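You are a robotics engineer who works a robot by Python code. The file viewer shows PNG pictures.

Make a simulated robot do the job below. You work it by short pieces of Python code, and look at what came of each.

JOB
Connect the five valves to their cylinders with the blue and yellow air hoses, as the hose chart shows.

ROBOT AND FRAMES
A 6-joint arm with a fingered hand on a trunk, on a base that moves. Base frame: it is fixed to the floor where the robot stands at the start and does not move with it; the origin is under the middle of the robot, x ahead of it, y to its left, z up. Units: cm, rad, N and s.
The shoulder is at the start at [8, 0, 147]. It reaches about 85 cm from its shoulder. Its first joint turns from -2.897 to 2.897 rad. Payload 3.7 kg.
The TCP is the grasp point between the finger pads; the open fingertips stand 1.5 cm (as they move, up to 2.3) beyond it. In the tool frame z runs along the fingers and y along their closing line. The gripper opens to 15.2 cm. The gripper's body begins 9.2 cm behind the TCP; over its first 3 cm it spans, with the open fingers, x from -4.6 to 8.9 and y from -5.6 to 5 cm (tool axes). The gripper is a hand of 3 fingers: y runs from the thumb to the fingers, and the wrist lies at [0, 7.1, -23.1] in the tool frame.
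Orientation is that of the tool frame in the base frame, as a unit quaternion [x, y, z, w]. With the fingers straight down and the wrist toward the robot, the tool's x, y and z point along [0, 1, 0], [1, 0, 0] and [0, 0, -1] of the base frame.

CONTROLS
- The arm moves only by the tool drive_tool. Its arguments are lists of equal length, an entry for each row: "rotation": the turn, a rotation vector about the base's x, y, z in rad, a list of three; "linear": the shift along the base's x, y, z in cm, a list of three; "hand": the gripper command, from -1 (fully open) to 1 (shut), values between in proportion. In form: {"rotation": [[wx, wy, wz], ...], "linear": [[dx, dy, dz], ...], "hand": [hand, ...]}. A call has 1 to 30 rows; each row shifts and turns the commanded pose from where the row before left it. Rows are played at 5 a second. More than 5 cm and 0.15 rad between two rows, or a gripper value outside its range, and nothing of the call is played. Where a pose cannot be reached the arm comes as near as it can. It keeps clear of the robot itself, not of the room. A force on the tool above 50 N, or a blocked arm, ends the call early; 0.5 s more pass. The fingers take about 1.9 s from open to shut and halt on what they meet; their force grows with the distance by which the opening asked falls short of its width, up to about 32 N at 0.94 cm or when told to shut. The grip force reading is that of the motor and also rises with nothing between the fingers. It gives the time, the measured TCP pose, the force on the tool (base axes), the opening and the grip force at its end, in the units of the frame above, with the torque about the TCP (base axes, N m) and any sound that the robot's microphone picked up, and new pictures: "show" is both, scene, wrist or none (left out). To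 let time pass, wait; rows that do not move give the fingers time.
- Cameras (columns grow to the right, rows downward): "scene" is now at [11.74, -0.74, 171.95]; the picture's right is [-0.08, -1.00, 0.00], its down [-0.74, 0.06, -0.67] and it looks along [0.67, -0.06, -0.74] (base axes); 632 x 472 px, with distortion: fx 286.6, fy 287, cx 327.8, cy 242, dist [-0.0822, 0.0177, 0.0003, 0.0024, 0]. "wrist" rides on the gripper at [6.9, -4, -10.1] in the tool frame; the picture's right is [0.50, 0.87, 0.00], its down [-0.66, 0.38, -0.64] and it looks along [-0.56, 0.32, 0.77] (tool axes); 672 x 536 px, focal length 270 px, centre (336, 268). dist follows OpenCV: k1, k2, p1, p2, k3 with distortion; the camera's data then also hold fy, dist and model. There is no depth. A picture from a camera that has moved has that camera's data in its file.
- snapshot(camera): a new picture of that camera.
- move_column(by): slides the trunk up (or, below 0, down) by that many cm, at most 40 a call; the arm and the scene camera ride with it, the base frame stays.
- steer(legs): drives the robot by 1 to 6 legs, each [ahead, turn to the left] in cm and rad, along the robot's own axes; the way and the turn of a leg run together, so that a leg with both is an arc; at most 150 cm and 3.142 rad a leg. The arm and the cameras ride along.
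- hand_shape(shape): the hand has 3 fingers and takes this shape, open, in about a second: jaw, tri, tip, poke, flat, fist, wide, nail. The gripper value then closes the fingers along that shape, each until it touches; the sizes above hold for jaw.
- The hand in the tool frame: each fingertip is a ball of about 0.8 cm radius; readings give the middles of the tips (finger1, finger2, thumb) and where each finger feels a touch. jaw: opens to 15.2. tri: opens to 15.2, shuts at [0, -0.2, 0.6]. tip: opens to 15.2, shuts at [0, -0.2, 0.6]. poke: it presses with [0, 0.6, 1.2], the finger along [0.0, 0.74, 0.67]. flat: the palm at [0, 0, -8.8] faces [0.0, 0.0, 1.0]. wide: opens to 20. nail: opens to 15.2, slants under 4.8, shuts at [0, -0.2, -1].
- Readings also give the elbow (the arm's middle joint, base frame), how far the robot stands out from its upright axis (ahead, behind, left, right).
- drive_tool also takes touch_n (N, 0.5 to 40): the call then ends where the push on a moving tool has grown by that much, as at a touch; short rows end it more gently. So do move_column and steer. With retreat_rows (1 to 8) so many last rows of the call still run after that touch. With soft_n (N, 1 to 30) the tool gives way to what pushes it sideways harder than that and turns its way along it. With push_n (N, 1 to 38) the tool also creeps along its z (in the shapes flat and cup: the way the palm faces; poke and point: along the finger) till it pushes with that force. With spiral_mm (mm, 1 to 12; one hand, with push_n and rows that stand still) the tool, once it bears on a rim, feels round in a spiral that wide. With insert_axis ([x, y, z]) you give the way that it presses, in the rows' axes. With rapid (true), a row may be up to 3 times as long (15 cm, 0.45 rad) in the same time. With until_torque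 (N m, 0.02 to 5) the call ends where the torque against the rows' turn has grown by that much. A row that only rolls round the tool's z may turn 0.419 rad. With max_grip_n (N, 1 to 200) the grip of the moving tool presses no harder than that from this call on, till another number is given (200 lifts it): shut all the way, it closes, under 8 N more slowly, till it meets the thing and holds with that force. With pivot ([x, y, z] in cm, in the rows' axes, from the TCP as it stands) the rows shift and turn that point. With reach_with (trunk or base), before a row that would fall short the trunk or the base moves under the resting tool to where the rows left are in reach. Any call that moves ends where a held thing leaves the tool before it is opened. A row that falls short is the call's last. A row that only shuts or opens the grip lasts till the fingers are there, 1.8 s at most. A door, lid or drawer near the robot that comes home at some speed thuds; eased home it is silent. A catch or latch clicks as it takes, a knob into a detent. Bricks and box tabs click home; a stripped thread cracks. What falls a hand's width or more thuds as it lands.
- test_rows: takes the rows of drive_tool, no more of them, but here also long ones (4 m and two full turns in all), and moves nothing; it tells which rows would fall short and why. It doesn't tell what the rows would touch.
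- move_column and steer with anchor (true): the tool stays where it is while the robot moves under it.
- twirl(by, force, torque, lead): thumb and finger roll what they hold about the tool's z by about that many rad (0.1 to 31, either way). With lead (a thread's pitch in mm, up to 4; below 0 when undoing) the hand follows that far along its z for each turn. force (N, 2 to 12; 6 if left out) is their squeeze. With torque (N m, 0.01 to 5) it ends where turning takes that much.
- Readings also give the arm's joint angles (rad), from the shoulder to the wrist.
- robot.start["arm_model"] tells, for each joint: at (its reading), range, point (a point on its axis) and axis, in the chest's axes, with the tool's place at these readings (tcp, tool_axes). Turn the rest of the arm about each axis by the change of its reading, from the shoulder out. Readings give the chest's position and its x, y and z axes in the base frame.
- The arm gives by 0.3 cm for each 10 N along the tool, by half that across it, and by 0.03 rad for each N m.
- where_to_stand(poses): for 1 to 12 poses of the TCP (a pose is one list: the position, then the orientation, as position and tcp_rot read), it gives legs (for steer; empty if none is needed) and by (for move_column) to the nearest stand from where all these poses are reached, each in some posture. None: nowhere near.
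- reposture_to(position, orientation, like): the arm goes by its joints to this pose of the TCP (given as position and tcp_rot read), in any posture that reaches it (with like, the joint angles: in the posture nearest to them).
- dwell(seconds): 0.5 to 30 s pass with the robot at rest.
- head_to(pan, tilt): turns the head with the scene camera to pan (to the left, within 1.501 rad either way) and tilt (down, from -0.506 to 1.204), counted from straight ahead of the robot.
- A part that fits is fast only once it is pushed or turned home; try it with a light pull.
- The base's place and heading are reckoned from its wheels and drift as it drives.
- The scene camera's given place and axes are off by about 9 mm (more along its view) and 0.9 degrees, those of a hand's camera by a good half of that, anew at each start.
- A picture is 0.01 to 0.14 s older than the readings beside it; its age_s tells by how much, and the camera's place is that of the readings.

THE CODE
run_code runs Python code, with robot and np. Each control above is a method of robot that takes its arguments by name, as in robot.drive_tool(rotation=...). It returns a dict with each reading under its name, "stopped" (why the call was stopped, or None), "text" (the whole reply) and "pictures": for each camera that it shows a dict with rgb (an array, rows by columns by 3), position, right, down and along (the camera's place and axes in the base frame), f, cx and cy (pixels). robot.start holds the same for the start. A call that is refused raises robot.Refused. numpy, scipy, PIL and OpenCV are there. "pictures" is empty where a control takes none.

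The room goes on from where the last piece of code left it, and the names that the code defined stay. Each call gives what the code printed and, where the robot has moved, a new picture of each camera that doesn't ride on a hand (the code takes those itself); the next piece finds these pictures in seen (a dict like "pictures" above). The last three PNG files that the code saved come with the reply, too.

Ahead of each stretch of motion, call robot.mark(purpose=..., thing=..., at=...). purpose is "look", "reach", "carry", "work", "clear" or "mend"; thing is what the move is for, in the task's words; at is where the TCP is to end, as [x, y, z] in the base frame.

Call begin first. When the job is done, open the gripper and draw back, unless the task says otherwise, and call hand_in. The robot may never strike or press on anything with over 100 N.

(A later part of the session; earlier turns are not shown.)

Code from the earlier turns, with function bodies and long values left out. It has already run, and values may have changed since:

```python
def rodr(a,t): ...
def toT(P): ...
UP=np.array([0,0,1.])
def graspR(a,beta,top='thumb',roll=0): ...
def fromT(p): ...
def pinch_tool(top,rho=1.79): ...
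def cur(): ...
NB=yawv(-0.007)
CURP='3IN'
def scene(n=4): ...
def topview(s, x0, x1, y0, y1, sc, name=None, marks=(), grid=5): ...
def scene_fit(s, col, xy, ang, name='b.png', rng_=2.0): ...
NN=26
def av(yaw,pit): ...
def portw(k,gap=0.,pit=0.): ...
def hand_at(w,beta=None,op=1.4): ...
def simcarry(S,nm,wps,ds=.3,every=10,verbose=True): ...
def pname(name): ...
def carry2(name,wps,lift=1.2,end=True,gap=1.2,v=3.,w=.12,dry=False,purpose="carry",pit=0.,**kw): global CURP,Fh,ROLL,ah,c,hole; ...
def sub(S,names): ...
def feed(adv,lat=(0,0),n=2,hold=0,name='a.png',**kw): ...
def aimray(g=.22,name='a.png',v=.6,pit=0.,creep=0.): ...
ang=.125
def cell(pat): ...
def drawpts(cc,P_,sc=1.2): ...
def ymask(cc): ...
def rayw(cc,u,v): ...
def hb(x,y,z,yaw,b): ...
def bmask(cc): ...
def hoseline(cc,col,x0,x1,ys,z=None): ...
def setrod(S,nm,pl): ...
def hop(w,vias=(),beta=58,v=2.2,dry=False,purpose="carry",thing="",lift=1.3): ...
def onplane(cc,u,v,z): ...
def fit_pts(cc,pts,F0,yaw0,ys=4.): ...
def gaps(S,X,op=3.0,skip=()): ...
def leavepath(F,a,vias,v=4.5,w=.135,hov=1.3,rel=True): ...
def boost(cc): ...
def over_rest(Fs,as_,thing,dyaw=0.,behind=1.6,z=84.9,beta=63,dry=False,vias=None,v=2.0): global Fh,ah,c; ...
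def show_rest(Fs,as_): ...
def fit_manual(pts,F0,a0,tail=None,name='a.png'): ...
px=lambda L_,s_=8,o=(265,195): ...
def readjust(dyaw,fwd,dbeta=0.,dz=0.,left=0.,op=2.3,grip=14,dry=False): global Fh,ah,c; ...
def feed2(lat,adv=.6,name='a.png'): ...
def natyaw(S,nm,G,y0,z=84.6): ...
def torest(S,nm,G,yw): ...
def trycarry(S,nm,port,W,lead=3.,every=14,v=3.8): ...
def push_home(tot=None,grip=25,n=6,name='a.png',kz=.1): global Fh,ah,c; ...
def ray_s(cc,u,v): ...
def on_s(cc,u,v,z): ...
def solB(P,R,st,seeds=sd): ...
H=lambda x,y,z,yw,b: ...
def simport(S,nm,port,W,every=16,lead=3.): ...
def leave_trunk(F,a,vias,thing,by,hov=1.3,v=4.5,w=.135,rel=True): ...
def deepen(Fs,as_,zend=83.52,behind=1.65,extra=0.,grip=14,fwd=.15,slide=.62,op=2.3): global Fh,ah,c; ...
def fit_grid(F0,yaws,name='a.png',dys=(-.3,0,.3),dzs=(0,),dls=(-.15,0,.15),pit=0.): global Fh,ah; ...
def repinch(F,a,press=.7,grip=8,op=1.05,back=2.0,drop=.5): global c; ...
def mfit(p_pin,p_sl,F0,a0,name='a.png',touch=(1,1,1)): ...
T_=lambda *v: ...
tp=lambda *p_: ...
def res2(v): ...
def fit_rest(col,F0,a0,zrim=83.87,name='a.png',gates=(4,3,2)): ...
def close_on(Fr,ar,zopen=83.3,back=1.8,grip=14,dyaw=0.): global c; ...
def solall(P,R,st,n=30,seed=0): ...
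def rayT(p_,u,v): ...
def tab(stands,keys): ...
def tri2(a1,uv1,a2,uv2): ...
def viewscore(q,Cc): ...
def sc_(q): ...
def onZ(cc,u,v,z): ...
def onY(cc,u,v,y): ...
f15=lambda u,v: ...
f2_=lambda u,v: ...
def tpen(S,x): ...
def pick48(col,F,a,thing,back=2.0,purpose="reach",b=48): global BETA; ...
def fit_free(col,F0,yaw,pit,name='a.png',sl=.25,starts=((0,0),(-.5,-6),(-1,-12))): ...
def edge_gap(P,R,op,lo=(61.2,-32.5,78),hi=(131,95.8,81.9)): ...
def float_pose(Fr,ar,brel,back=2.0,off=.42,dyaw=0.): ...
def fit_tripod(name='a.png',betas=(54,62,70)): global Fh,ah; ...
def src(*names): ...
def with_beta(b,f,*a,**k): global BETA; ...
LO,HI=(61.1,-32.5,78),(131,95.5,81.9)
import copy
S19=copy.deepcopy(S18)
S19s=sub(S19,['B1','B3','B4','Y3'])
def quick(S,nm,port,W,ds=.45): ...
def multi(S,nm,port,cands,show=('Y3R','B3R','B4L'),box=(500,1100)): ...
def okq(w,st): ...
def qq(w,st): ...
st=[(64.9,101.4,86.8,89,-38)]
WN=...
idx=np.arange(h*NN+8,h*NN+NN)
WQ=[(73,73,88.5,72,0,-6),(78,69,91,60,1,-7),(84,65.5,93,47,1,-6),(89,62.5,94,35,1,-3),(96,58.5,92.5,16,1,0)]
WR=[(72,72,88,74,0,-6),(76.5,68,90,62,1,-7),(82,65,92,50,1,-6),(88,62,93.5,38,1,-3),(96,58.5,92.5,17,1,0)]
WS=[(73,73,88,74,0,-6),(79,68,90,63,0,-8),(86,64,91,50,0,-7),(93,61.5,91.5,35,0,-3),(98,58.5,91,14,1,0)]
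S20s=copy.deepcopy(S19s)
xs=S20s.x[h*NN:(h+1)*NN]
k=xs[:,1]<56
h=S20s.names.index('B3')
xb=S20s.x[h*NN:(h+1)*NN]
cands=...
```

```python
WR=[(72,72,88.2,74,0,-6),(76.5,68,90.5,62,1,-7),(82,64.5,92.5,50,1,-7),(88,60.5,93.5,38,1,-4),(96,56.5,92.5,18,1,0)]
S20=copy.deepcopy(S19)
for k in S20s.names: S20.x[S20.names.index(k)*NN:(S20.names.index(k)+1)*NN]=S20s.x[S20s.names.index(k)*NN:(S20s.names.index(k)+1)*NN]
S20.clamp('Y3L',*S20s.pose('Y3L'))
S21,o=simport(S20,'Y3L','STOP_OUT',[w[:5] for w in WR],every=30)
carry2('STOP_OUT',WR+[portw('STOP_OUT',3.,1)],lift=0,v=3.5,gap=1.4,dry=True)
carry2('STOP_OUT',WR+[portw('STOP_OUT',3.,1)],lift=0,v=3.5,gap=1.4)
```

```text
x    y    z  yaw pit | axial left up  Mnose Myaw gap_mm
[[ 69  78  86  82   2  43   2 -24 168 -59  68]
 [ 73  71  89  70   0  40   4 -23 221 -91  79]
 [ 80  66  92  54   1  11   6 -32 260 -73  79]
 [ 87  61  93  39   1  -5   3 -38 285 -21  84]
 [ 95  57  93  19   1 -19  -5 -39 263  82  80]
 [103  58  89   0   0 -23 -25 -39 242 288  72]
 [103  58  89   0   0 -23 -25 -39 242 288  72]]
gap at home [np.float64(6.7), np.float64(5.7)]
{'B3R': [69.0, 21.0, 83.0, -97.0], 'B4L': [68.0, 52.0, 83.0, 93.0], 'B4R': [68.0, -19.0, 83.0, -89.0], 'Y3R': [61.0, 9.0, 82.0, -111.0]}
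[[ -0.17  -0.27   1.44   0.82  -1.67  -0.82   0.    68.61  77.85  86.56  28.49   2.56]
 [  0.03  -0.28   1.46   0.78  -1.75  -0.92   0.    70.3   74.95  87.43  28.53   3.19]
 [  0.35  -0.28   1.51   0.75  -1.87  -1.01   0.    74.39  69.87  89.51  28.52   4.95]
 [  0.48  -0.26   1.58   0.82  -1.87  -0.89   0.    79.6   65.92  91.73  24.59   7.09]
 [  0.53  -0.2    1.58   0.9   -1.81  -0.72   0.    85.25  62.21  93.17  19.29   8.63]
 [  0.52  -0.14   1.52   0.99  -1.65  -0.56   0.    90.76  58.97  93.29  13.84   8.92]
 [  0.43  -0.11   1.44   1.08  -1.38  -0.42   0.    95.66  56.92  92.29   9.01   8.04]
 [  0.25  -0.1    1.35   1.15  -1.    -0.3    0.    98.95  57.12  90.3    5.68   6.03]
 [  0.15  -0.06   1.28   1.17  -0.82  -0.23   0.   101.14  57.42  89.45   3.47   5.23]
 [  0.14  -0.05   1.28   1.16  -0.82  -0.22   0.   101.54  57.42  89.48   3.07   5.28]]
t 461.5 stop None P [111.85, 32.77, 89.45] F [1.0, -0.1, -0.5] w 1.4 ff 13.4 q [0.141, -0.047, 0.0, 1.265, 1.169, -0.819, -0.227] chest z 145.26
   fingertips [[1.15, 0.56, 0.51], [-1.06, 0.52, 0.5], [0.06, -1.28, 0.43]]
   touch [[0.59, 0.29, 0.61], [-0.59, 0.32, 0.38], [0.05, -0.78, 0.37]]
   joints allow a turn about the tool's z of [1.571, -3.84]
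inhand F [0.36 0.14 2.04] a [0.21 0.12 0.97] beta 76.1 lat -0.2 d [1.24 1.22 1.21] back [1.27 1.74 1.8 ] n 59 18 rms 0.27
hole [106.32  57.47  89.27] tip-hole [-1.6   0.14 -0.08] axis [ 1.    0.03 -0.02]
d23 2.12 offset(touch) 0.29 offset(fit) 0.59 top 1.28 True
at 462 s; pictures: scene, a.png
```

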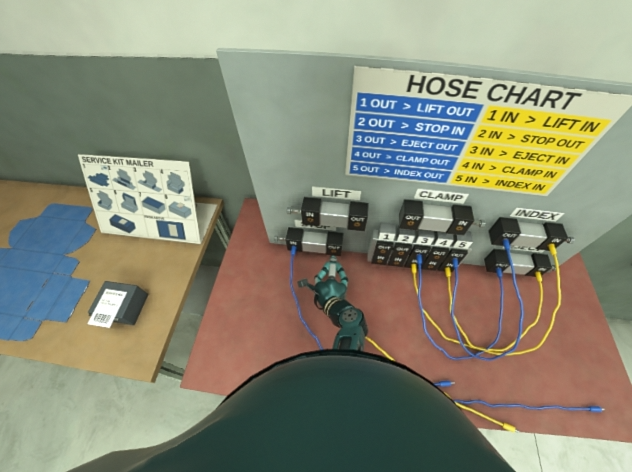

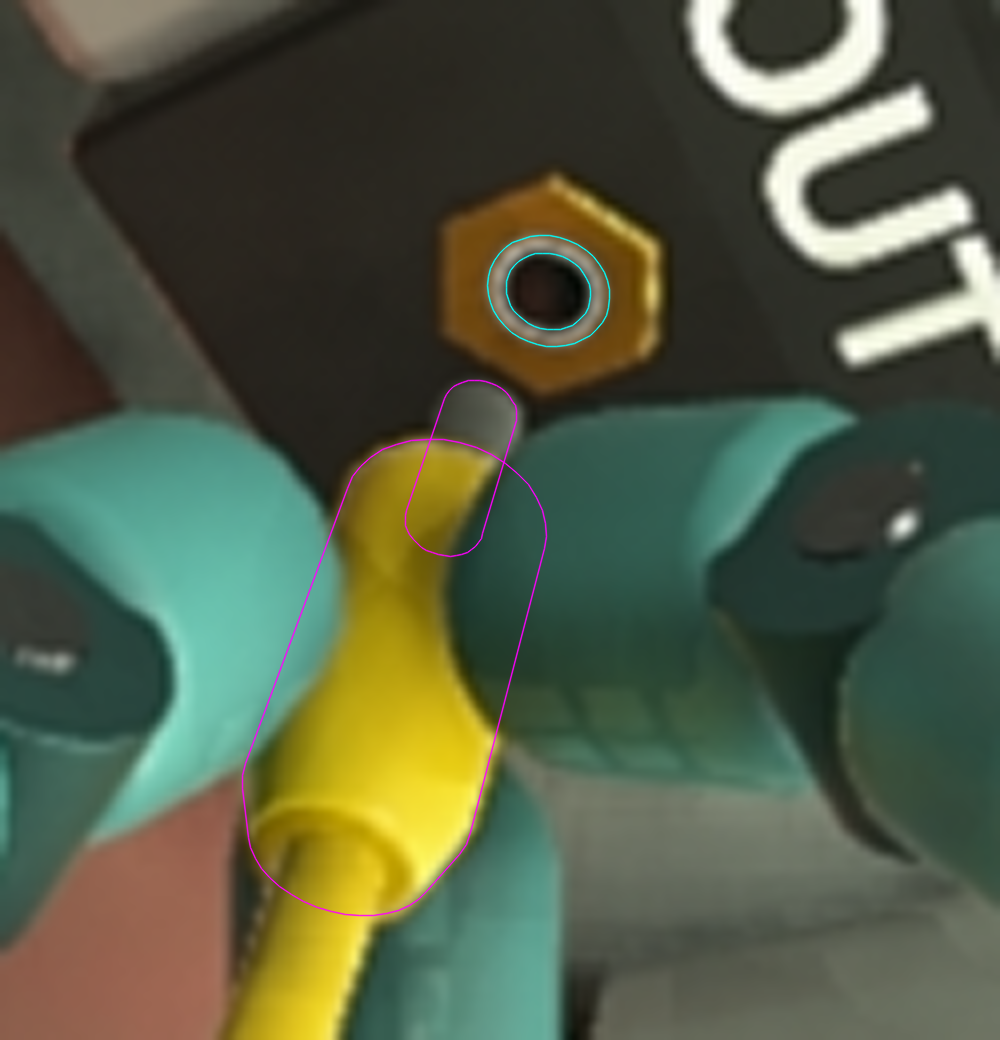

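```python
aimray(.25)
```

```text
t 462.6 stop None P [113.2, 32.73, 89.55] F [0.1, 0.5, 0.1] w 1.44 ff 14.0 q [0.093, -0.019, 0.0, 1.223, 1.199, -0.726, -0.232] chest z 145.26
   fingertips [[1.15, 0.56, 0.51], [-1.06, 0.52, 0.5], [0.06, -1.28, 0.43]]
   touch [[0.74, 0.27, 0.53], [-0.61, 0.32, 0.37], [0.03, -0.86, 0.4]]
   joints allow a turn about the tool's z of [1.396, -3.316]
inhand F [0.34 0.13 2.03] a [0.2  0.11 0.97] beta 76.6 lat 0.1 d [1.24 1.22 1.21] back [1.27 1.73 1.78] n 60 0 rms 0.24
t 462.6 hole [106.32  57.43  89.33] px [351.66 216.19] tip-hole [-0.25  0.24  0.03] px [-2.52 -0.97] axis [ 1.   -0.   -0.01] F [-0.02  0.51  0.1 ]
d23 2.12 offset(touch) 0.25 offset(fit) 0.59 top 1.28 True
at 463 s; pictures: scene, a.png
```

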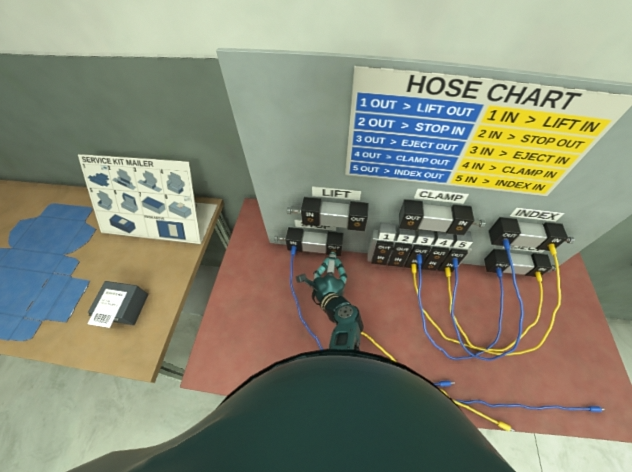

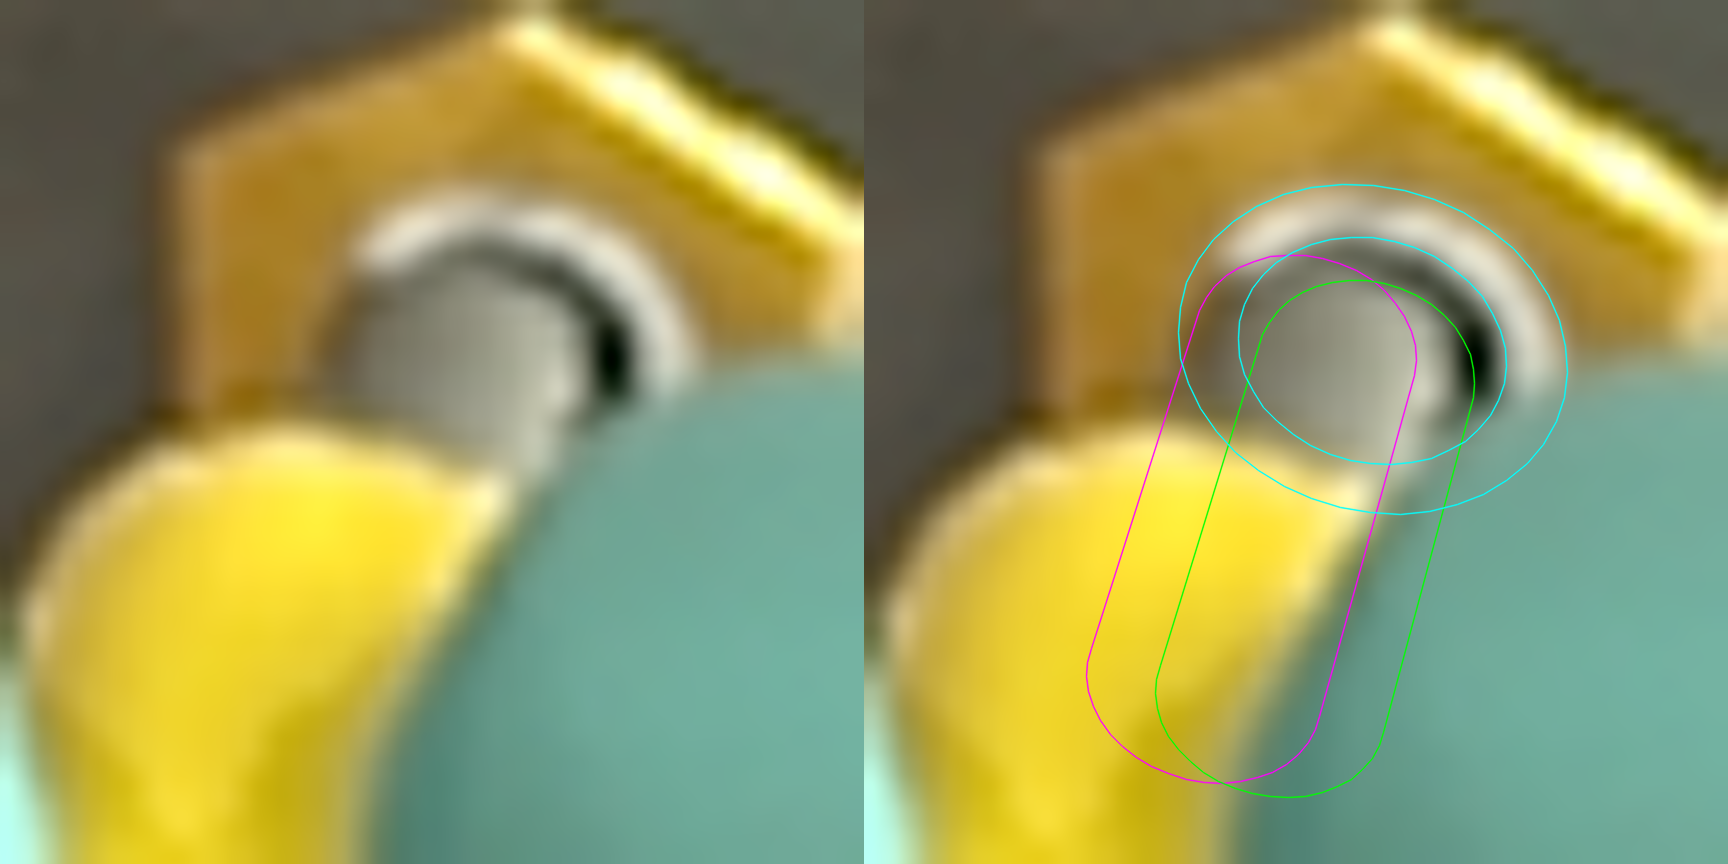

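```python
robot.mark(purpose="work",thing="plug in: "+pname(CURP),at=(cur()[0]+1.5*NB).tolist())
feed(.4,(-.21,-.04))
```

```text
t 463.8 stop None P [113.61, 32.42, 89.54] F [-0.5, 0.5, 0.2] w 1.43 ff 14.0 q [0.103, -0.007, 0.0, 1.208, 1.203, -0.735, -0.239] chest z 145.26
   fingertips [[1.15, 0.56, 0.51], [-1.06, 0.52, 0.5], [0.06, -1.28, 0.43]]
   touch [[0.61, 0.27, 0.59], [-0.66, 0.39, 0.36], [-0.06, -0.81, 0.39]]
   joints allow a turn about the tool's z of [1.396, -3.316]
inhand F [0.34 0.1  2.03] a [0.19 0.1  0.98] beta 77.5 lat 0.7 d [1.24 1.22 1.22] back [1.28 1.72 1.75] n 61 0 rms 0.26
t 463.8 hole [106.32  57.51  89.35] px [348.39 216.9 ] tip-hole [ 0.18  0.01 -0.04] px [-0.14 -1.81] axis [ 1.    0.01 -0.02] F [-0.6   0.37  0.2 ]
d23 2.12 offset(touch) 0.22 offset(fit) 0.6 top 1.28 True
at 464 s; pictures: scene, a.png
```

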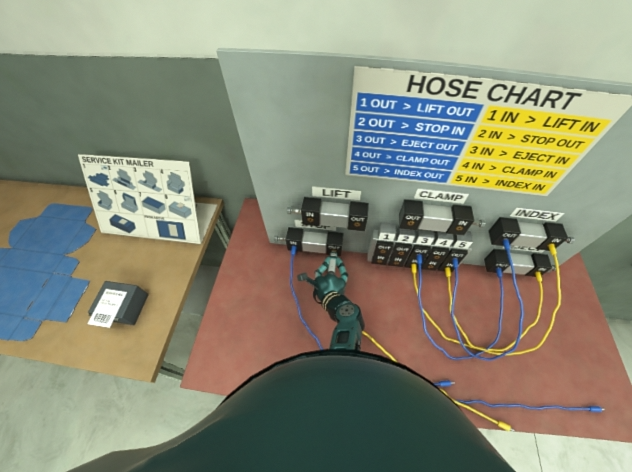

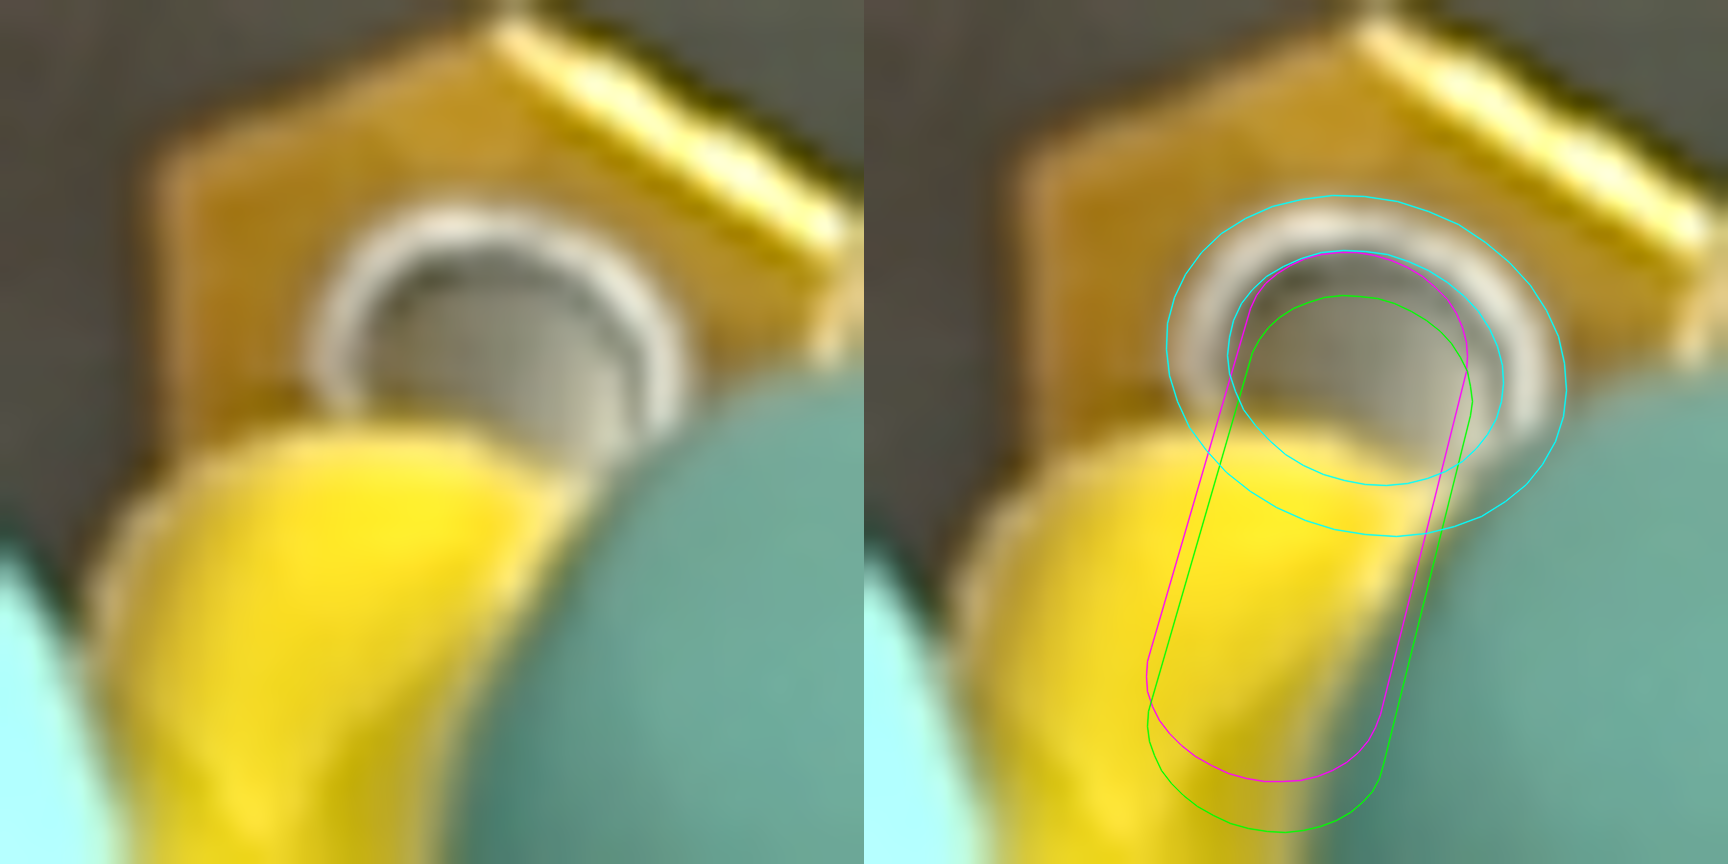

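```python
feed2((0,.02),adv=.55)
```

```text
t 465.7 stop None P [113.91, 32.33, 89.58] F [-3.3, 1.9, -0.7] w 1.42 ff 14.0 q [0.101, 0.007, 0.0, 1.196, 1.199, -0.737, -0.236] chest z 145.38
   fingertips [[1.15, 0.56, 0.51], [-1.06, 0.52, 0.5], [0.06, -1.28, 0.43]]
   touch [[0.74, 0.25, 0.54], [-0.65, 0.31, 0.41], [-0.03, -0.82, 0.41]]
   joints allow a turn about the tool's z of [1.396, -3.316]
inhand F [0.32 0.09 2.02] a [0.19 0.09 0.98] beta 77.9 lat 0.9 d [1.25 1.22 1.22] back [1.28 1.71 1.73] n 64 0 rms 0.28
t 465.7 hole [106.32  57.55  89.41] px [346.86 220.64] tip-hole [ 0.51  0.01 -0.06] px [ 0.82 -5.42] axis [ 1.    0.02 -0.03] F [-3.65  1.1  -0.7 ]
d23 2.12 offset(touch) 0.21 offset(fit) 0.6 top 1.28 True
at 466 s; pictures: scene, a.png
```

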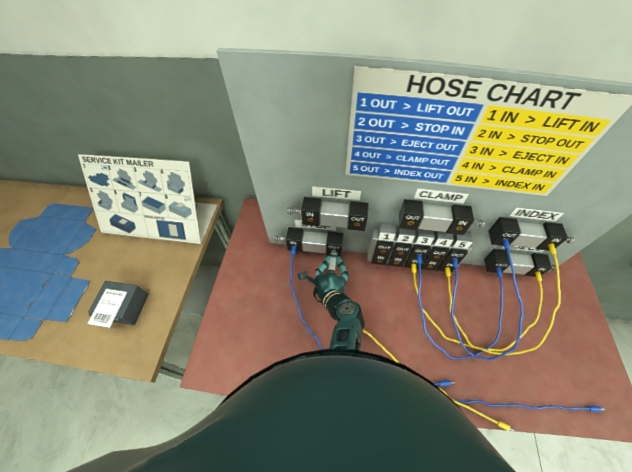

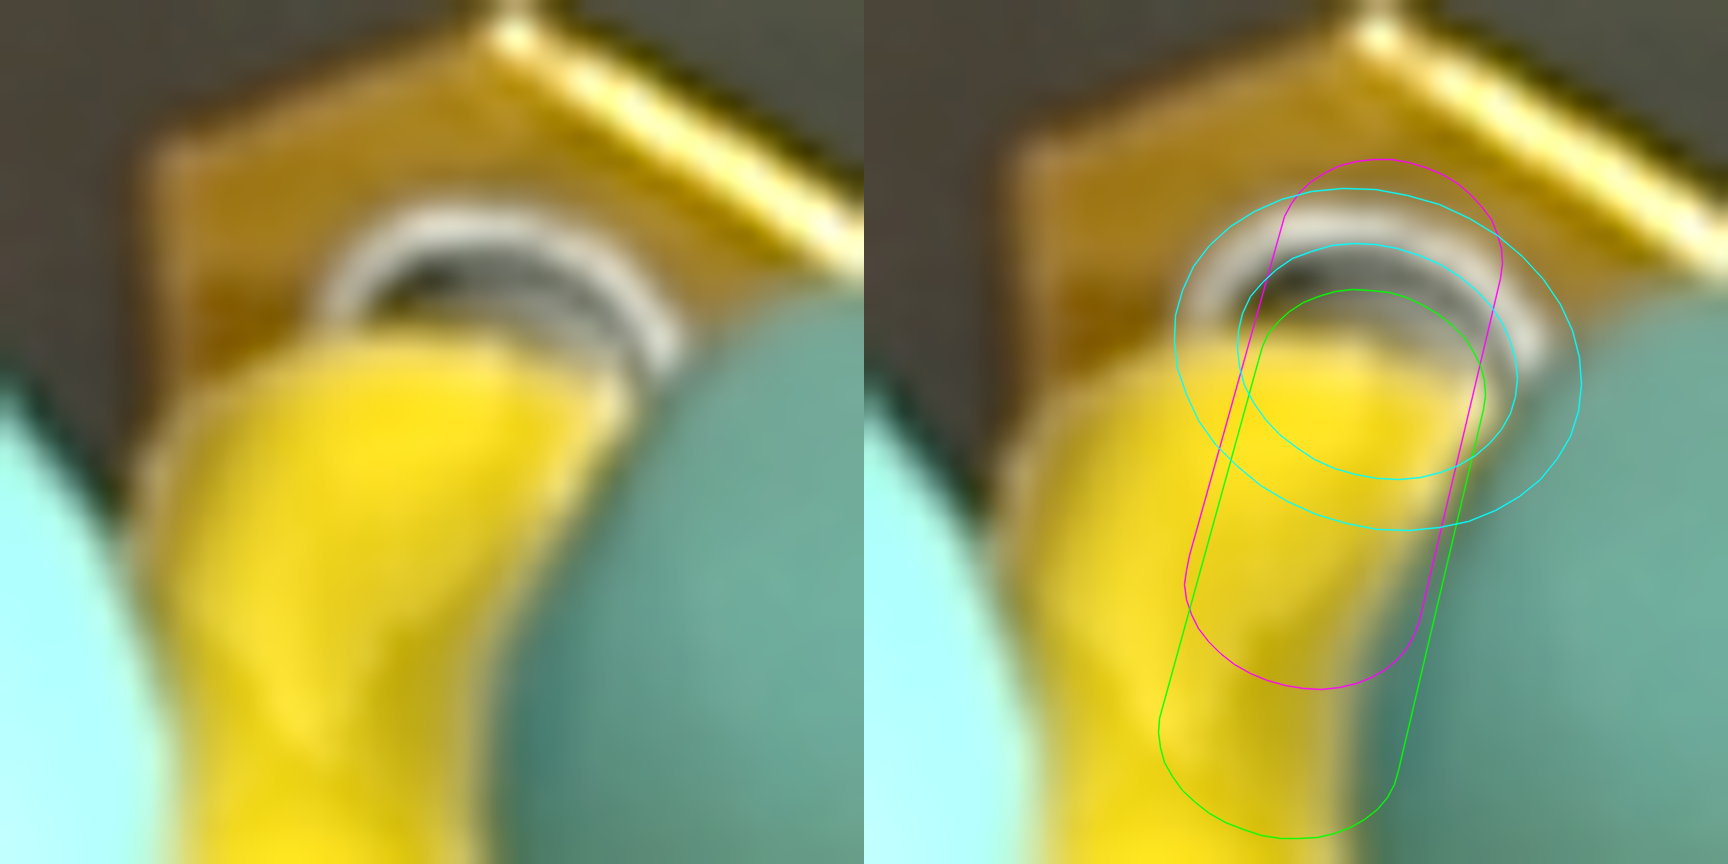

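```python
push_home(kz=.05)
```

```text
travel 1.7
t 467.8 stop None P [114.83, 31.98, 89.48] F [-16.5, 2.1, 1.6] w 1.55 ff 25.7 q [0.093, 0.044, 0.0, 1.148, 1.206, -0.726, -0.239] chest z 145.37
   mean force [-16.97, 3.25, 1.8]
   fingertips [[1.09, 0.6, 0.31], [-1.01, 0.56, 0.4], [-0.08, -1.21, 0.43]]
   touch [[0.64, 0.32, 0.47], [-0.57, 0.34, 0.4], [-0.05, -0.82, 0.31]]
   joints allow a turn about the tool's z of [1.222, -3.142]
   heard snap
inhand F [0.22 0.02 1.97] a [0.17 0.06 0.98] beta 80.0 lat 1.8 d [1.31 1.15 1.14] back [1.45 1.71 1.63] n 49 0 rms 0.39
tip-hole [ 1.37  0.04 -0.24] axis [ 1.    0.03 -0.07] F [-17.26  -0.7    1.8 ] HEARD snap
t 469.1 stop None P [114.62, 32.11, 89.62] F [6.4, -0.1, -1.7] w 1.56 ff 24.5 q [0.098, 0.023, 0.0, 1.178, 1.204, -0.73, -0.241] chest z 145.33
   mean force [5.57, 0.37, -1.26]
   fingertips [[1.09, 0.6, 0.31], [-0.94, 0.44, 0.32], [0.0, -1.32, 0.35]]
   touch [[0.66, 0.39, 0.45], [-0.52, 0.31, 0.44], [0.16, -0.81, 0.44]]
   joints allow a turn about the tool's z of [1.396, -3.316]
pull [ 5.34  1.63 -1.26] moved [-0.22 -0.01  0.04]
at 469 s; pictures: scene, a.png
```

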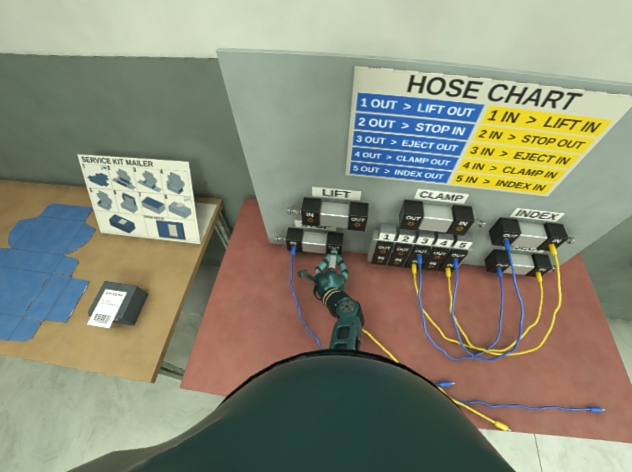

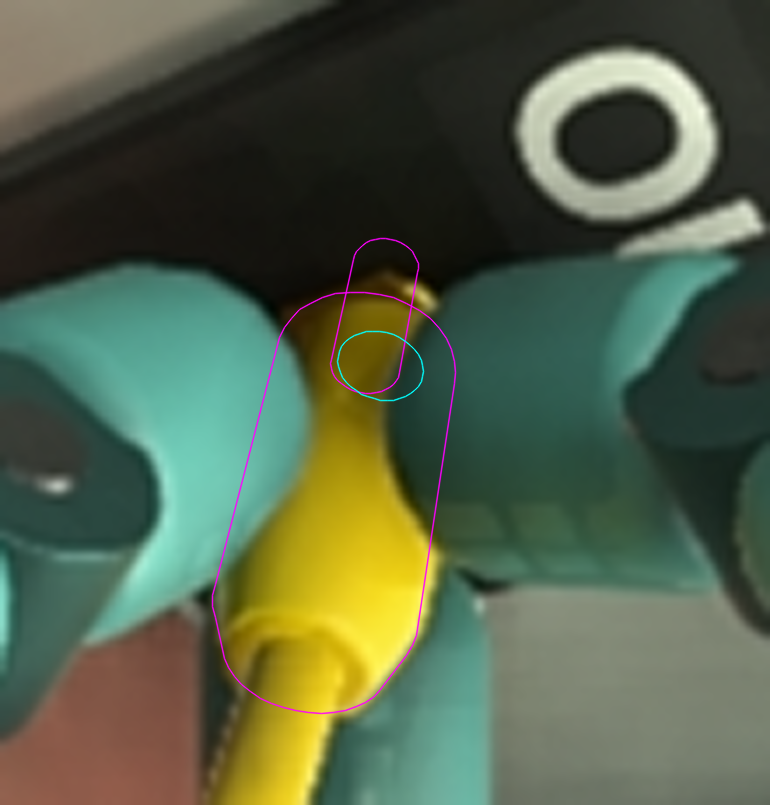

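```python
s=scene(); FY3R,aY3R=scene_fit(s,'Y',(62.5,9.5),-110,name=None); FB3R,aB3R=scene_fit(s,'B',(72,21),-81,name=None)
topview(s,55,110,-30,60,14,'b.png',[(FY3R,aY3R),(FB3R,aB3R)])
for b in (48,60):
    print(b,[solB(*H(*toT(FY3R-2*aY3R)[:2],82.9,ang(toT(aY3R))[0],b),(47.2,54.2,h)) for h in (145.3,141,137)])
    print(b,[solB(*H(*toT(FB3R-1.5*aB3R)[:2],84,ang(toT(aB3R))[0],b),(47.2,54.2,h)) for h in (145.3,141,137)])
for k in ('2IN','2OUT'): print(k,[solB(*hand_at(portw(k,-1.3),beta=np.radians(66)),(47.2,54.2,h)) for h in (145.3,141,137)])
```

```text
scene plug [61.95  7.4 ] -111.1 cost 0.036
scene plug [71.78 21.25] -82.4 cost 0.021
48 [array([ 1.33,  0.05,  1.29,  0.41, -0.7 ,  1.17]), array([ 1.33,  0.01,  1.5 ,  0.34, -0.86,  1.26]), array([ 1.33, -0.  ,  1.67,  0.31, -1.01,  1.32])]
48 [array([ 1.13, -0.26,  1.64,  0.58, -0.88,  0.83]), array([ 1.13, -0.29,  1.83,  0.52, -1.02,  0.94]), array([ 1.13, -0.3 ,  1.99,  0.48, -1.15,  1.02])]
60 [array([ 1.26,  0.01,  1.19,  0.32, -0.38,  1.16]), array([ 1.26, -0.05,  1.43,  0.22, -0.55,  1.27]), array([ 1.26, -0.08,  1.62,  0.18, -0.71,  1.32])]
60 [array([ 1.06, -0.32,  1.54,  0.7 , -0.54,  0.61]), array([ 1.06, -0.37,  1.75,  0.57, -0.67,  0.78]), array([ 1.06, -0.39,  1.92,  0.48, -0.8 ,  0.89])]
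2IN [array([ 0.67,  0.36,  0.75,  1.01, -1.2 , -0.42]), array([ 0.67,  0.27,  1.08,  0.95, -1.33, -0.21]), array([ 0.67,  0.23,  1.29,  0.92, -1.43, -0.07])]
2OUT [array([ 0.67,  0.24,  1.18,  0.93, -1.38, -0.14]), array([ 0.67,  0.22,  1.39,  0.91, -1.48, -0.  ]), array([ 0.67,  0.21,  1.54,  0.91, -1.58,  0.12])]
at 469 s; pictures: b.png
```

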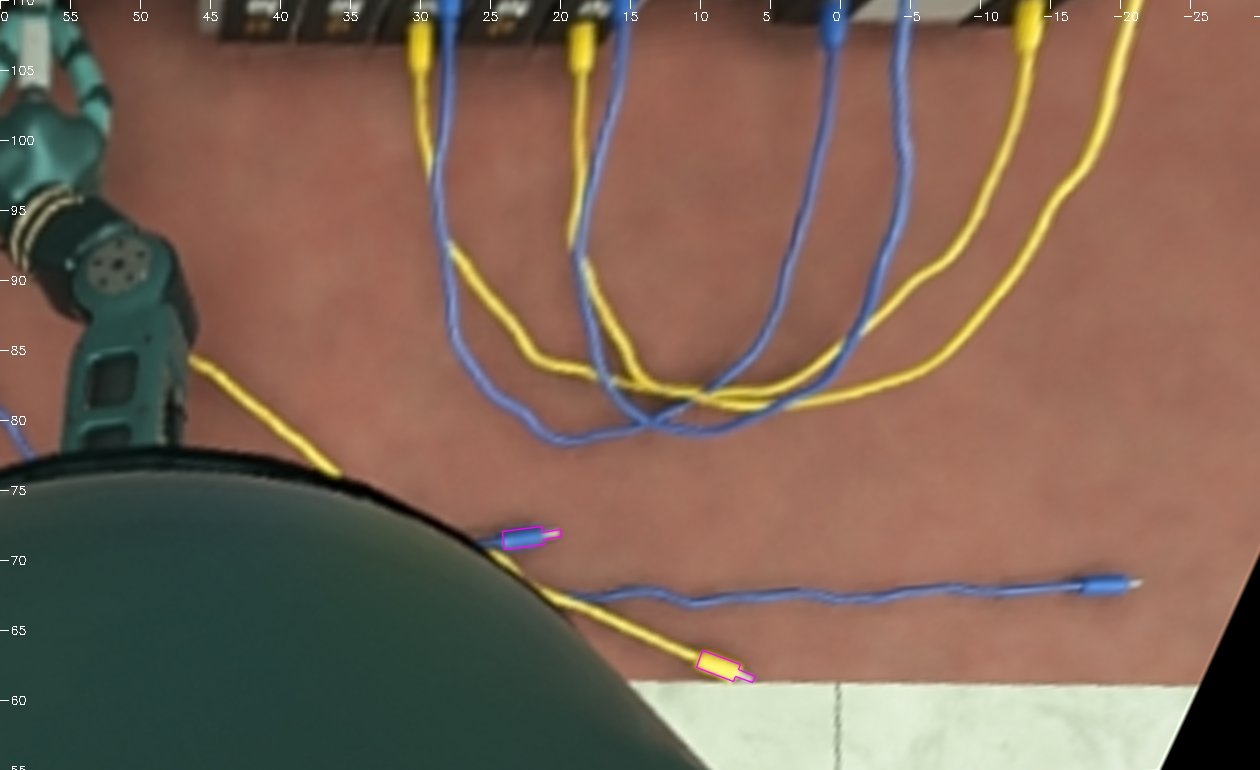

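```python
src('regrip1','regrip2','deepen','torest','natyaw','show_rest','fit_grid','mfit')
for k,t in cell('over_rest(')[-8:]:
    print('---',k); print(t[:700])
```

```text
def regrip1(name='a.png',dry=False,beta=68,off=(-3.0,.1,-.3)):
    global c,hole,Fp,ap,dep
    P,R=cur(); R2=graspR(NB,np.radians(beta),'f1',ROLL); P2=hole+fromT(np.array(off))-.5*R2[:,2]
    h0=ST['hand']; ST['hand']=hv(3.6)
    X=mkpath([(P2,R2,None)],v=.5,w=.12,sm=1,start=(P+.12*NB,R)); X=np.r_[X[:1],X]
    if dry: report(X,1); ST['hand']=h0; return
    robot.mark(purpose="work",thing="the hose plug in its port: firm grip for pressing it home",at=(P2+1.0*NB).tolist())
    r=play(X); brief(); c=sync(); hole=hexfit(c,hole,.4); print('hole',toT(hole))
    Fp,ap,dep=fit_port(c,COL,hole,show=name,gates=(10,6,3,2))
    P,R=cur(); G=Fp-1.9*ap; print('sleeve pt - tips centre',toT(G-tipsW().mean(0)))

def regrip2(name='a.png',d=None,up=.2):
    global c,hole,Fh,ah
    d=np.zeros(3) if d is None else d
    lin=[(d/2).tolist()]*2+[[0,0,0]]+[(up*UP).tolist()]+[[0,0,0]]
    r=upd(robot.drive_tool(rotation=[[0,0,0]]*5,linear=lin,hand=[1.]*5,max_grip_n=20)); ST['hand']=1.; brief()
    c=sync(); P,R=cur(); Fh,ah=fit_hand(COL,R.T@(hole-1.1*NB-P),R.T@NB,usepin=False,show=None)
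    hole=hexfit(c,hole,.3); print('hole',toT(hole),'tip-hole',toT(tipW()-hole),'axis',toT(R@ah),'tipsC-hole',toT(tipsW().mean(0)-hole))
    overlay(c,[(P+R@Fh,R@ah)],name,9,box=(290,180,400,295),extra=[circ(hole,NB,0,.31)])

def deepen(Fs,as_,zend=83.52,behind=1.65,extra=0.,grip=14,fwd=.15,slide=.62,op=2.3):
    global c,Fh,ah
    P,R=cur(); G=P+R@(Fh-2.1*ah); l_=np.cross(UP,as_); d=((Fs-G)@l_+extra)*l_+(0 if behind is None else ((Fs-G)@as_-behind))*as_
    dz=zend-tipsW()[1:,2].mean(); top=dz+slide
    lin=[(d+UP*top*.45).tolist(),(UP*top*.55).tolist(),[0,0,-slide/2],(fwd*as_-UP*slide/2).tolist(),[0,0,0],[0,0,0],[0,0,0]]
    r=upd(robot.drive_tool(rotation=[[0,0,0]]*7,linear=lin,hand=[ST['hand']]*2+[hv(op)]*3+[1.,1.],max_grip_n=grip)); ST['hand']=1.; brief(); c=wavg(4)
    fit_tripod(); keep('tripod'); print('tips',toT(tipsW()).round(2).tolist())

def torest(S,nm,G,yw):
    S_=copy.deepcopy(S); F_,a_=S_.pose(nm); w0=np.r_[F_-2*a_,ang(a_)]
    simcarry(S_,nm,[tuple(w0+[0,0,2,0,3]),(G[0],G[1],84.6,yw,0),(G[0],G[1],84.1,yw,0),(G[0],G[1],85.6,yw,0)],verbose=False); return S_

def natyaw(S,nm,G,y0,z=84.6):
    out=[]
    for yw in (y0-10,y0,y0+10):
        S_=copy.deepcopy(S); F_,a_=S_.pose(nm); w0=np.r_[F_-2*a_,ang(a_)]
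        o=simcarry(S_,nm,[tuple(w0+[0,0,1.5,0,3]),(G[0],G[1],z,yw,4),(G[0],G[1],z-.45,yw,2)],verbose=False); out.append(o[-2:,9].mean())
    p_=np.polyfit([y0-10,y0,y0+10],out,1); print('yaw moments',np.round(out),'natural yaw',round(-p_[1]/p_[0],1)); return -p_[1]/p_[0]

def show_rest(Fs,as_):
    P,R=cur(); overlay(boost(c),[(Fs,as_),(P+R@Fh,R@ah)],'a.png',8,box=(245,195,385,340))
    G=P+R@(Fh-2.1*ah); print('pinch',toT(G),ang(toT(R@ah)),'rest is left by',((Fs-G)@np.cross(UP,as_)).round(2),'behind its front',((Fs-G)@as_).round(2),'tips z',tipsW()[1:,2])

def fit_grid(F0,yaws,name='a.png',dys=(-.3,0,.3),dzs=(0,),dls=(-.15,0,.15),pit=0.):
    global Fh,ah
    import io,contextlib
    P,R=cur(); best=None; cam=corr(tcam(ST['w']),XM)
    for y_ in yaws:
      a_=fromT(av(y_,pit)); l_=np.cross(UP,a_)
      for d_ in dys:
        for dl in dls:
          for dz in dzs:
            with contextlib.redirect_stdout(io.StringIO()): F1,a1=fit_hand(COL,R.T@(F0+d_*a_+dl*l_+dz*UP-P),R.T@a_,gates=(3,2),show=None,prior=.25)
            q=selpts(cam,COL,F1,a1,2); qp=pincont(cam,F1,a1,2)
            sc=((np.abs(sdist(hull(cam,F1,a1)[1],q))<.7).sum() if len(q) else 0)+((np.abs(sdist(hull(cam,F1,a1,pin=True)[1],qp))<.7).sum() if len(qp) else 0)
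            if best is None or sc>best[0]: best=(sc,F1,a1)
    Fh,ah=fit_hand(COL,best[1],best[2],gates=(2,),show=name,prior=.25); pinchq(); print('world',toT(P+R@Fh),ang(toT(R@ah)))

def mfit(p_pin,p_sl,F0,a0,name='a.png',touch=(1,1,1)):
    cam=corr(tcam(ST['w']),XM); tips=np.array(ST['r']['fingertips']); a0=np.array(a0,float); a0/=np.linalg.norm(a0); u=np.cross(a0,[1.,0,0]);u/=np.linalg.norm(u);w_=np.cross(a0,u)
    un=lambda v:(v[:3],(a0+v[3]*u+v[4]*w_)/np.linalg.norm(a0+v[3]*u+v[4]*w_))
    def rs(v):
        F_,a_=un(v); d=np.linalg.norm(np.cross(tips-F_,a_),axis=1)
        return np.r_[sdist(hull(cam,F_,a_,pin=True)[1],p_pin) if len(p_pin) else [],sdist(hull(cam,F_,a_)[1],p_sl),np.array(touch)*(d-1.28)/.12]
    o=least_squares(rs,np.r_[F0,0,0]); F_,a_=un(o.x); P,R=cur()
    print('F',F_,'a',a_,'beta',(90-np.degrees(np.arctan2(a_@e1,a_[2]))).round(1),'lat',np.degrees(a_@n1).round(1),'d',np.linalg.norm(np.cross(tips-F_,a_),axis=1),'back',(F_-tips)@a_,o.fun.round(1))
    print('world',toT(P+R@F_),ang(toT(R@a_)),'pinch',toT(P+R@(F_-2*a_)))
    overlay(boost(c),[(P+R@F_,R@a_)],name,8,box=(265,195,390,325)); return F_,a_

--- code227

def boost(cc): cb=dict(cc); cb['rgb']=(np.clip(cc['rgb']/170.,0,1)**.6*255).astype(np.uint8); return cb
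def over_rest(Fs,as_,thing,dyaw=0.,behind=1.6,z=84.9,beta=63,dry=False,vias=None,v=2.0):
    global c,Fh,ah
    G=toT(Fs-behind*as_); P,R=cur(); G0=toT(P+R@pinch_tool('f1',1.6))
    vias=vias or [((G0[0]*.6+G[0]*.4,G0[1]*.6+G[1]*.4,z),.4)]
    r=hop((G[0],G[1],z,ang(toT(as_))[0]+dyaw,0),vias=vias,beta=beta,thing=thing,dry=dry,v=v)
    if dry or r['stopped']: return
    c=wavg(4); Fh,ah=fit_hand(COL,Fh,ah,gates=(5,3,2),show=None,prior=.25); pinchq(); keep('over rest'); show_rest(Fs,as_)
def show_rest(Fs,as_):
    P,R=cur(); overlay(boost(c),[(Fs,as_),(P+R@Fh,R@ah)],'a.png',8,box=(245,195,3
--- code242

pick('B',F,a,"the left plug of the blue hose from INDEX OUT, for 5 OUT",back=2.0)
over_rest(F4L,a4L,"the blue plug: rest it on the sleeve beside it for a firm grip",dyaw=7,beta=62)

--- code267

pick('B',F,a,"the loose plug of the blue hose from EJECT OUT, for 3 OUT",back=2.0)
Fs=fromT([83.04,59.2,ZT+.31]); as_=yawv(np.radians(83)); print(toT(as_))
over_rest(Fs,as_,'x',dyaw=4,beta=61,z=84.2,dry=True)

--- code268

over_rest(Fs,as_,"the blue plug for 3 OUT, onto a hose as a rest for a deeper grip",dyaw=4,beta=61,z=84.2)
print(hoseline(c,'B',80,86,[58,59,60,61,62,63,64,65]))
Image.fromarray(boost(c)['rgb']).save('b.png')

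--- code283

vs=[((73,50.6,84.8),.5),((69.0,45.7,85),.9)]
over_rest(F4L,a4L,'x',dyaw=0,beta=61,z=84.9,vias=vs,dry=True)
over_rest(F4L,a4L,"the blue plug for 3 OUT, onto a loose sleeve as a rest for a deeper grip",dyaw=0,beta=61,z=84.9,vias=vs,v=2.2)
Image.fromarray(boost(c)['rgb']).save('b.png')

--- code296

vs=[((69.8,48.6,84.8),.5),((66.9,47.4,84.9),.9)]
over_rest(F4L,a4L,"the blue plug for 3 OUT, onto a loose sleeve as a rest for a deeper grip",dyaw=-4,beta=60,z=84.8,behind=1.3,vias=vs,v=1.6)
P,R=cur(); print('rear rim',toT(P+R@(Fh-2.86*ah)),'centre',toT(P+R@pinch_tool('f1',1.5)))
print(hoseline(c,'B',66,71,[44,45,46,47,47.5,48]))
at 469 s; pictures: none, as the robot has not moved
```

```python
S22=copy.deepcopy(S21); h=S22.names.index('Y3'); xs=S22.x[h*NN:(h+1)*NN]; print(xs[8:].round(1).tolist())
xs[12:]+=np.linspace(0,1,NN-12)[:,None]*np.r_[toT(FY3R)[:2]-xs[-1,:2],0]
h=S22.names.index('B3'); xb=S22.x[h*NN:(h+1)*NN]; xb[16:]+=(np.linspace(0,1,NN-16)**2)[:,None]*np.r_[toT(FB3R)[:2]-xb[-1,:2],0]
S22s=sub(S22,['B1','B3','B4','Y3'])
def float_pose(Fr,ar,brel,back=2.0,off=.42,dyaw=0.,roll=0.):
    y_,p_=ang(toT(ar)); a_=fromT(av(y_+dyaw,p_)); Rg=graspR(a_,np.radians(brel),'f1',np.radians(roll)); l_=np.cross(UP,a_); l_/=np.linalg.norm(l_); u_=rodr(a_,np.radians(roll))@np.cross(a_,l_)
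    return Fr-back*ar-off*u_-Rg@pinch_tool('f1',1.4),Rg
def simfloat(S,nm,W,n=25):
    S_=copy.deepcopy(S); o=simcarry(S_,nm,W,verbose=False); S_.unclamp(nm); F0,a0=S_.pose(nm)
    for i in range(n): S_.step()
    F_,a_=S_.pose(nm); print('held',F0.round(1),ang(a0).round(0),'load',o[-2:,5:10].mean(0).round(0),'free',F_.round(1),ang(a_).round(0)); return S_,fromT(F_),fromT(a_)
LO=(61.3,-32.5,78)
for G,yw,p_ in (((58.5,15,81.6),-130,-12),((57.5,18,81.2),-138,-18),((57,22,81),-145,-20)):
    S_,F_,a_=simfloat(S22s,'Y3R',[(62.7,9.4,84.2,-111,0),((G[0]+62.7)/2,(G[1]+9.4)/2+1,84,(yw-111)/2,0),(*G,yw,p_)])
    for ro in (0,15,30):
        print('  roll',ro,[(edge_gap(*float_pose(F_,a_,b,roll=ro),2.5,LO,HI)) for b in (50,56)],solB(*float_pose(F_,a_,54,roll=ro),(47.2,54.2,141)))
```

```text
[[86.4, 49.5, 84.1], [84.3, 47.6, 83.4], [82.3, 45.7, 82.9], [80.4, 43.6, 82.5], [78.5, 41.5, 82.3], [76.6, 39.3, 82.3], [74.9, 37.0, 82.4], [73.2, 34.7, 82.5], [71.6, 32.4, 82.7], [70.0, 29.9, 82.9], [68.6, 27.5, 82.9], [67.3, 24.9, 82.8], [66.1, 22.3, 82.7], [65.0, 19.7, 82.6], [64.0, 17.0, 82.6], [62.9, 14.4, 82.5], [61.9, 11.7, 82.5], [60.9, 9.0, 82.4]]
held [57.2 13.5 81.2] [-130.  -12.] load [ 23.   5. -18.  96. -42.] free [58.5 12.1 80.3] [-124.  -13.]
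  roll 0 [(np.float64(-0.9), 19), (np.float64(-0.91), 21)] [ 1.34 -0.05  1.54  0.25 -0.86  1.56]
  roll 15 [(np.float64(-0.9), 19), (np.float64(-0.9), 19)] [ 1.44 -0.13  1.54  0.6  -0.65  1.32]
  roll 30 [(np.float64(-0.83), 19), (np.float64(-0.9), 19)] [ 1.54 -0.18  1.45  1.2  -0.53  0.82]
held [56.1 16.7 80.6] [-138.  -18.] load [ 42.  10. -14. 125. -68.] free [57.4 14.1 80.3] [-128.  -13.]
  roll 0 [(np.float64(-0.9), 20), (np.float64(-0.91), 21)] [ 1.33 -0.1   1.59  0.2  -0.85  1.64]
  roll 15 [(np.float64(-0.61), 20), (np.float64(-0.81), 20)] [ 1.43 -0.19  1.59  0.54 -0.61  1.41]
  roll 30 [(np.float64(-0.31), 19), (np.float64(-0.39), 19)] [ 1.53 -0.23  1.5   1.19 -0.47  0.85]
held [55.5 20.9 80.3] [-145.  -20.] load [  56.   16.   -9.  122. -124.] free [58.2 15.4 80.4] [-124.  -13.]
  roll 0 [(np.float64(-0.9), 19), (np.float64(-0.91), 21)] [ 1.33 -0.15  1.63  0.24 -0.86  1.56]
  roll 15 [(np.float64(-0.9), 19), (np.float64(-0.9), 19)] [ 1.44 -0.23  1.62  0.62 -0.65  1.29]
  roll 30 [(np.float64(-0.83), 19), (np.float64(-0.9), 19)] [ 1.56 -0.27  1.53  1.23 -0.56  0.77]
at 469 s; pictures: none, as the robot has not moved
```

```python
Fs,as_=FB3R,aB3R; G=toT(Fs-1.3*as_); print(G)
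S22s=sub(S22,['Y1','B1','B3','B4','Y3'])
for nm in ('B3R',): S22s.clamp(nm,toT(FB3R),toT(aB3R))
out={}
for yw in (-92,-82,-72):
    S_=copy.deepcopy(S22s); o=simcarry(S_,'Y3R',[(62.7,9.4,84.3,-111,0),(67,15,85,-98,0),(71,24.5,85,yw,0),(G[0],G[1],84.8,yw,0),(G[0],G[1],84.1,yw,2)],every=12); out[yw]=S_
out[-82].draw('a.png')
print([solB(*H(G[0],G[1],84.0,yw,b),(47.2,54.2,145.3)) for yw,b in ((-82,60),(-76,60),(-82,56))])
print([solB(*H(71,24.5,85,yw,b),(47.2,54.2,h)) for yw,b,h in ((-82,58,145.3),(-82,58,147.5))])
```

```text
[71.6  22.54 82.56]
   x    y    z  yaw pit | axial left up  Mnose Myaw gap_mm
[[  63    9   83 -109   -1  -59   -1  -20   43    4    7]
 [  64   11   84 -107    0   25   -2  -20   80  -25   21]
 [  66   14   85 -101    0   44   -4  -19   98   -3   15]
 [  68   17   85  -97    0   52   -5  -19  102   27   19]
 [  69   20   85  -95    0   76   -9  -18  109  111   16]
 [  71   23   85  -93    0   31  -10  -24  145  146   10]
 [  72   23   84  -92    1    2  -13  -26  120  147    7]
 [  72   23   84  -92    2    5  -12  -25  112  147    5]]
   x    y    z  yaw pit | axial left up  Mnose Myaw gap_mm
[[  63    9   83 -109   -1  -59   -1  -20   43    4    7]
 [  64   11   84 -107    0   25   -2  -20   80  -25   21]
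 [  66   14   85 -101    0   44   -4  -19   98   -3   15]
 [  68   17   85  -95    0   52   -7  -19  101   25   19]
 [  69   20   85  -89    0   63  -15  -20  124  137   16]
 [  71   23   85  -84    0   42  -10  -22  130   86   10]
 [  72   23   84  -82    1   -2  -10  -26  119   75    8]
 [  72   23   84  -82    2    0  -10  -25  110   78    5]]
   x    y    z  yaw pit | axial left up  Mnose Myaw gap_mm
[[  63    9   83 -109   -1  -59   -1  -20   43    4    7]
 [  64   11   84 -107    0   25   -2  -20   80  -25   21]
 [  66   14   85 -101    0   44   -4  -19   98   -3   15]
 [  68   17   85  -93    0   52   -8  -19  101   22   19]
 [  69   20   85  -84    0   57  -19  -20  121  134   16]
 [  71   23   85  -75    0   39  -17  -20   95   97   10]
 [  72   23   84  -72    1    1   -6  -22   80   -6    7]
 [  72   23   84  -72    2    4   -7  -21   70   -4    5]]
[array([ 1.07, -0.31,  1.54,  0.72, -0.55,  0.59]), array([ 1.2 , -0.31,  1.53,  0.85, -0.71,  0.33]), array([ 1.1 , -0.3 ,  1.58,  0.65, -0.67,  0.68])]
[array([ 1.06, -0.37,  1.65,  0.64, -0.61,  0.69]), array([ 1.06, -0.34,  1.53,  0.72, -0.55,  0.6 ])]
at 469 s; pictures: a.png
```

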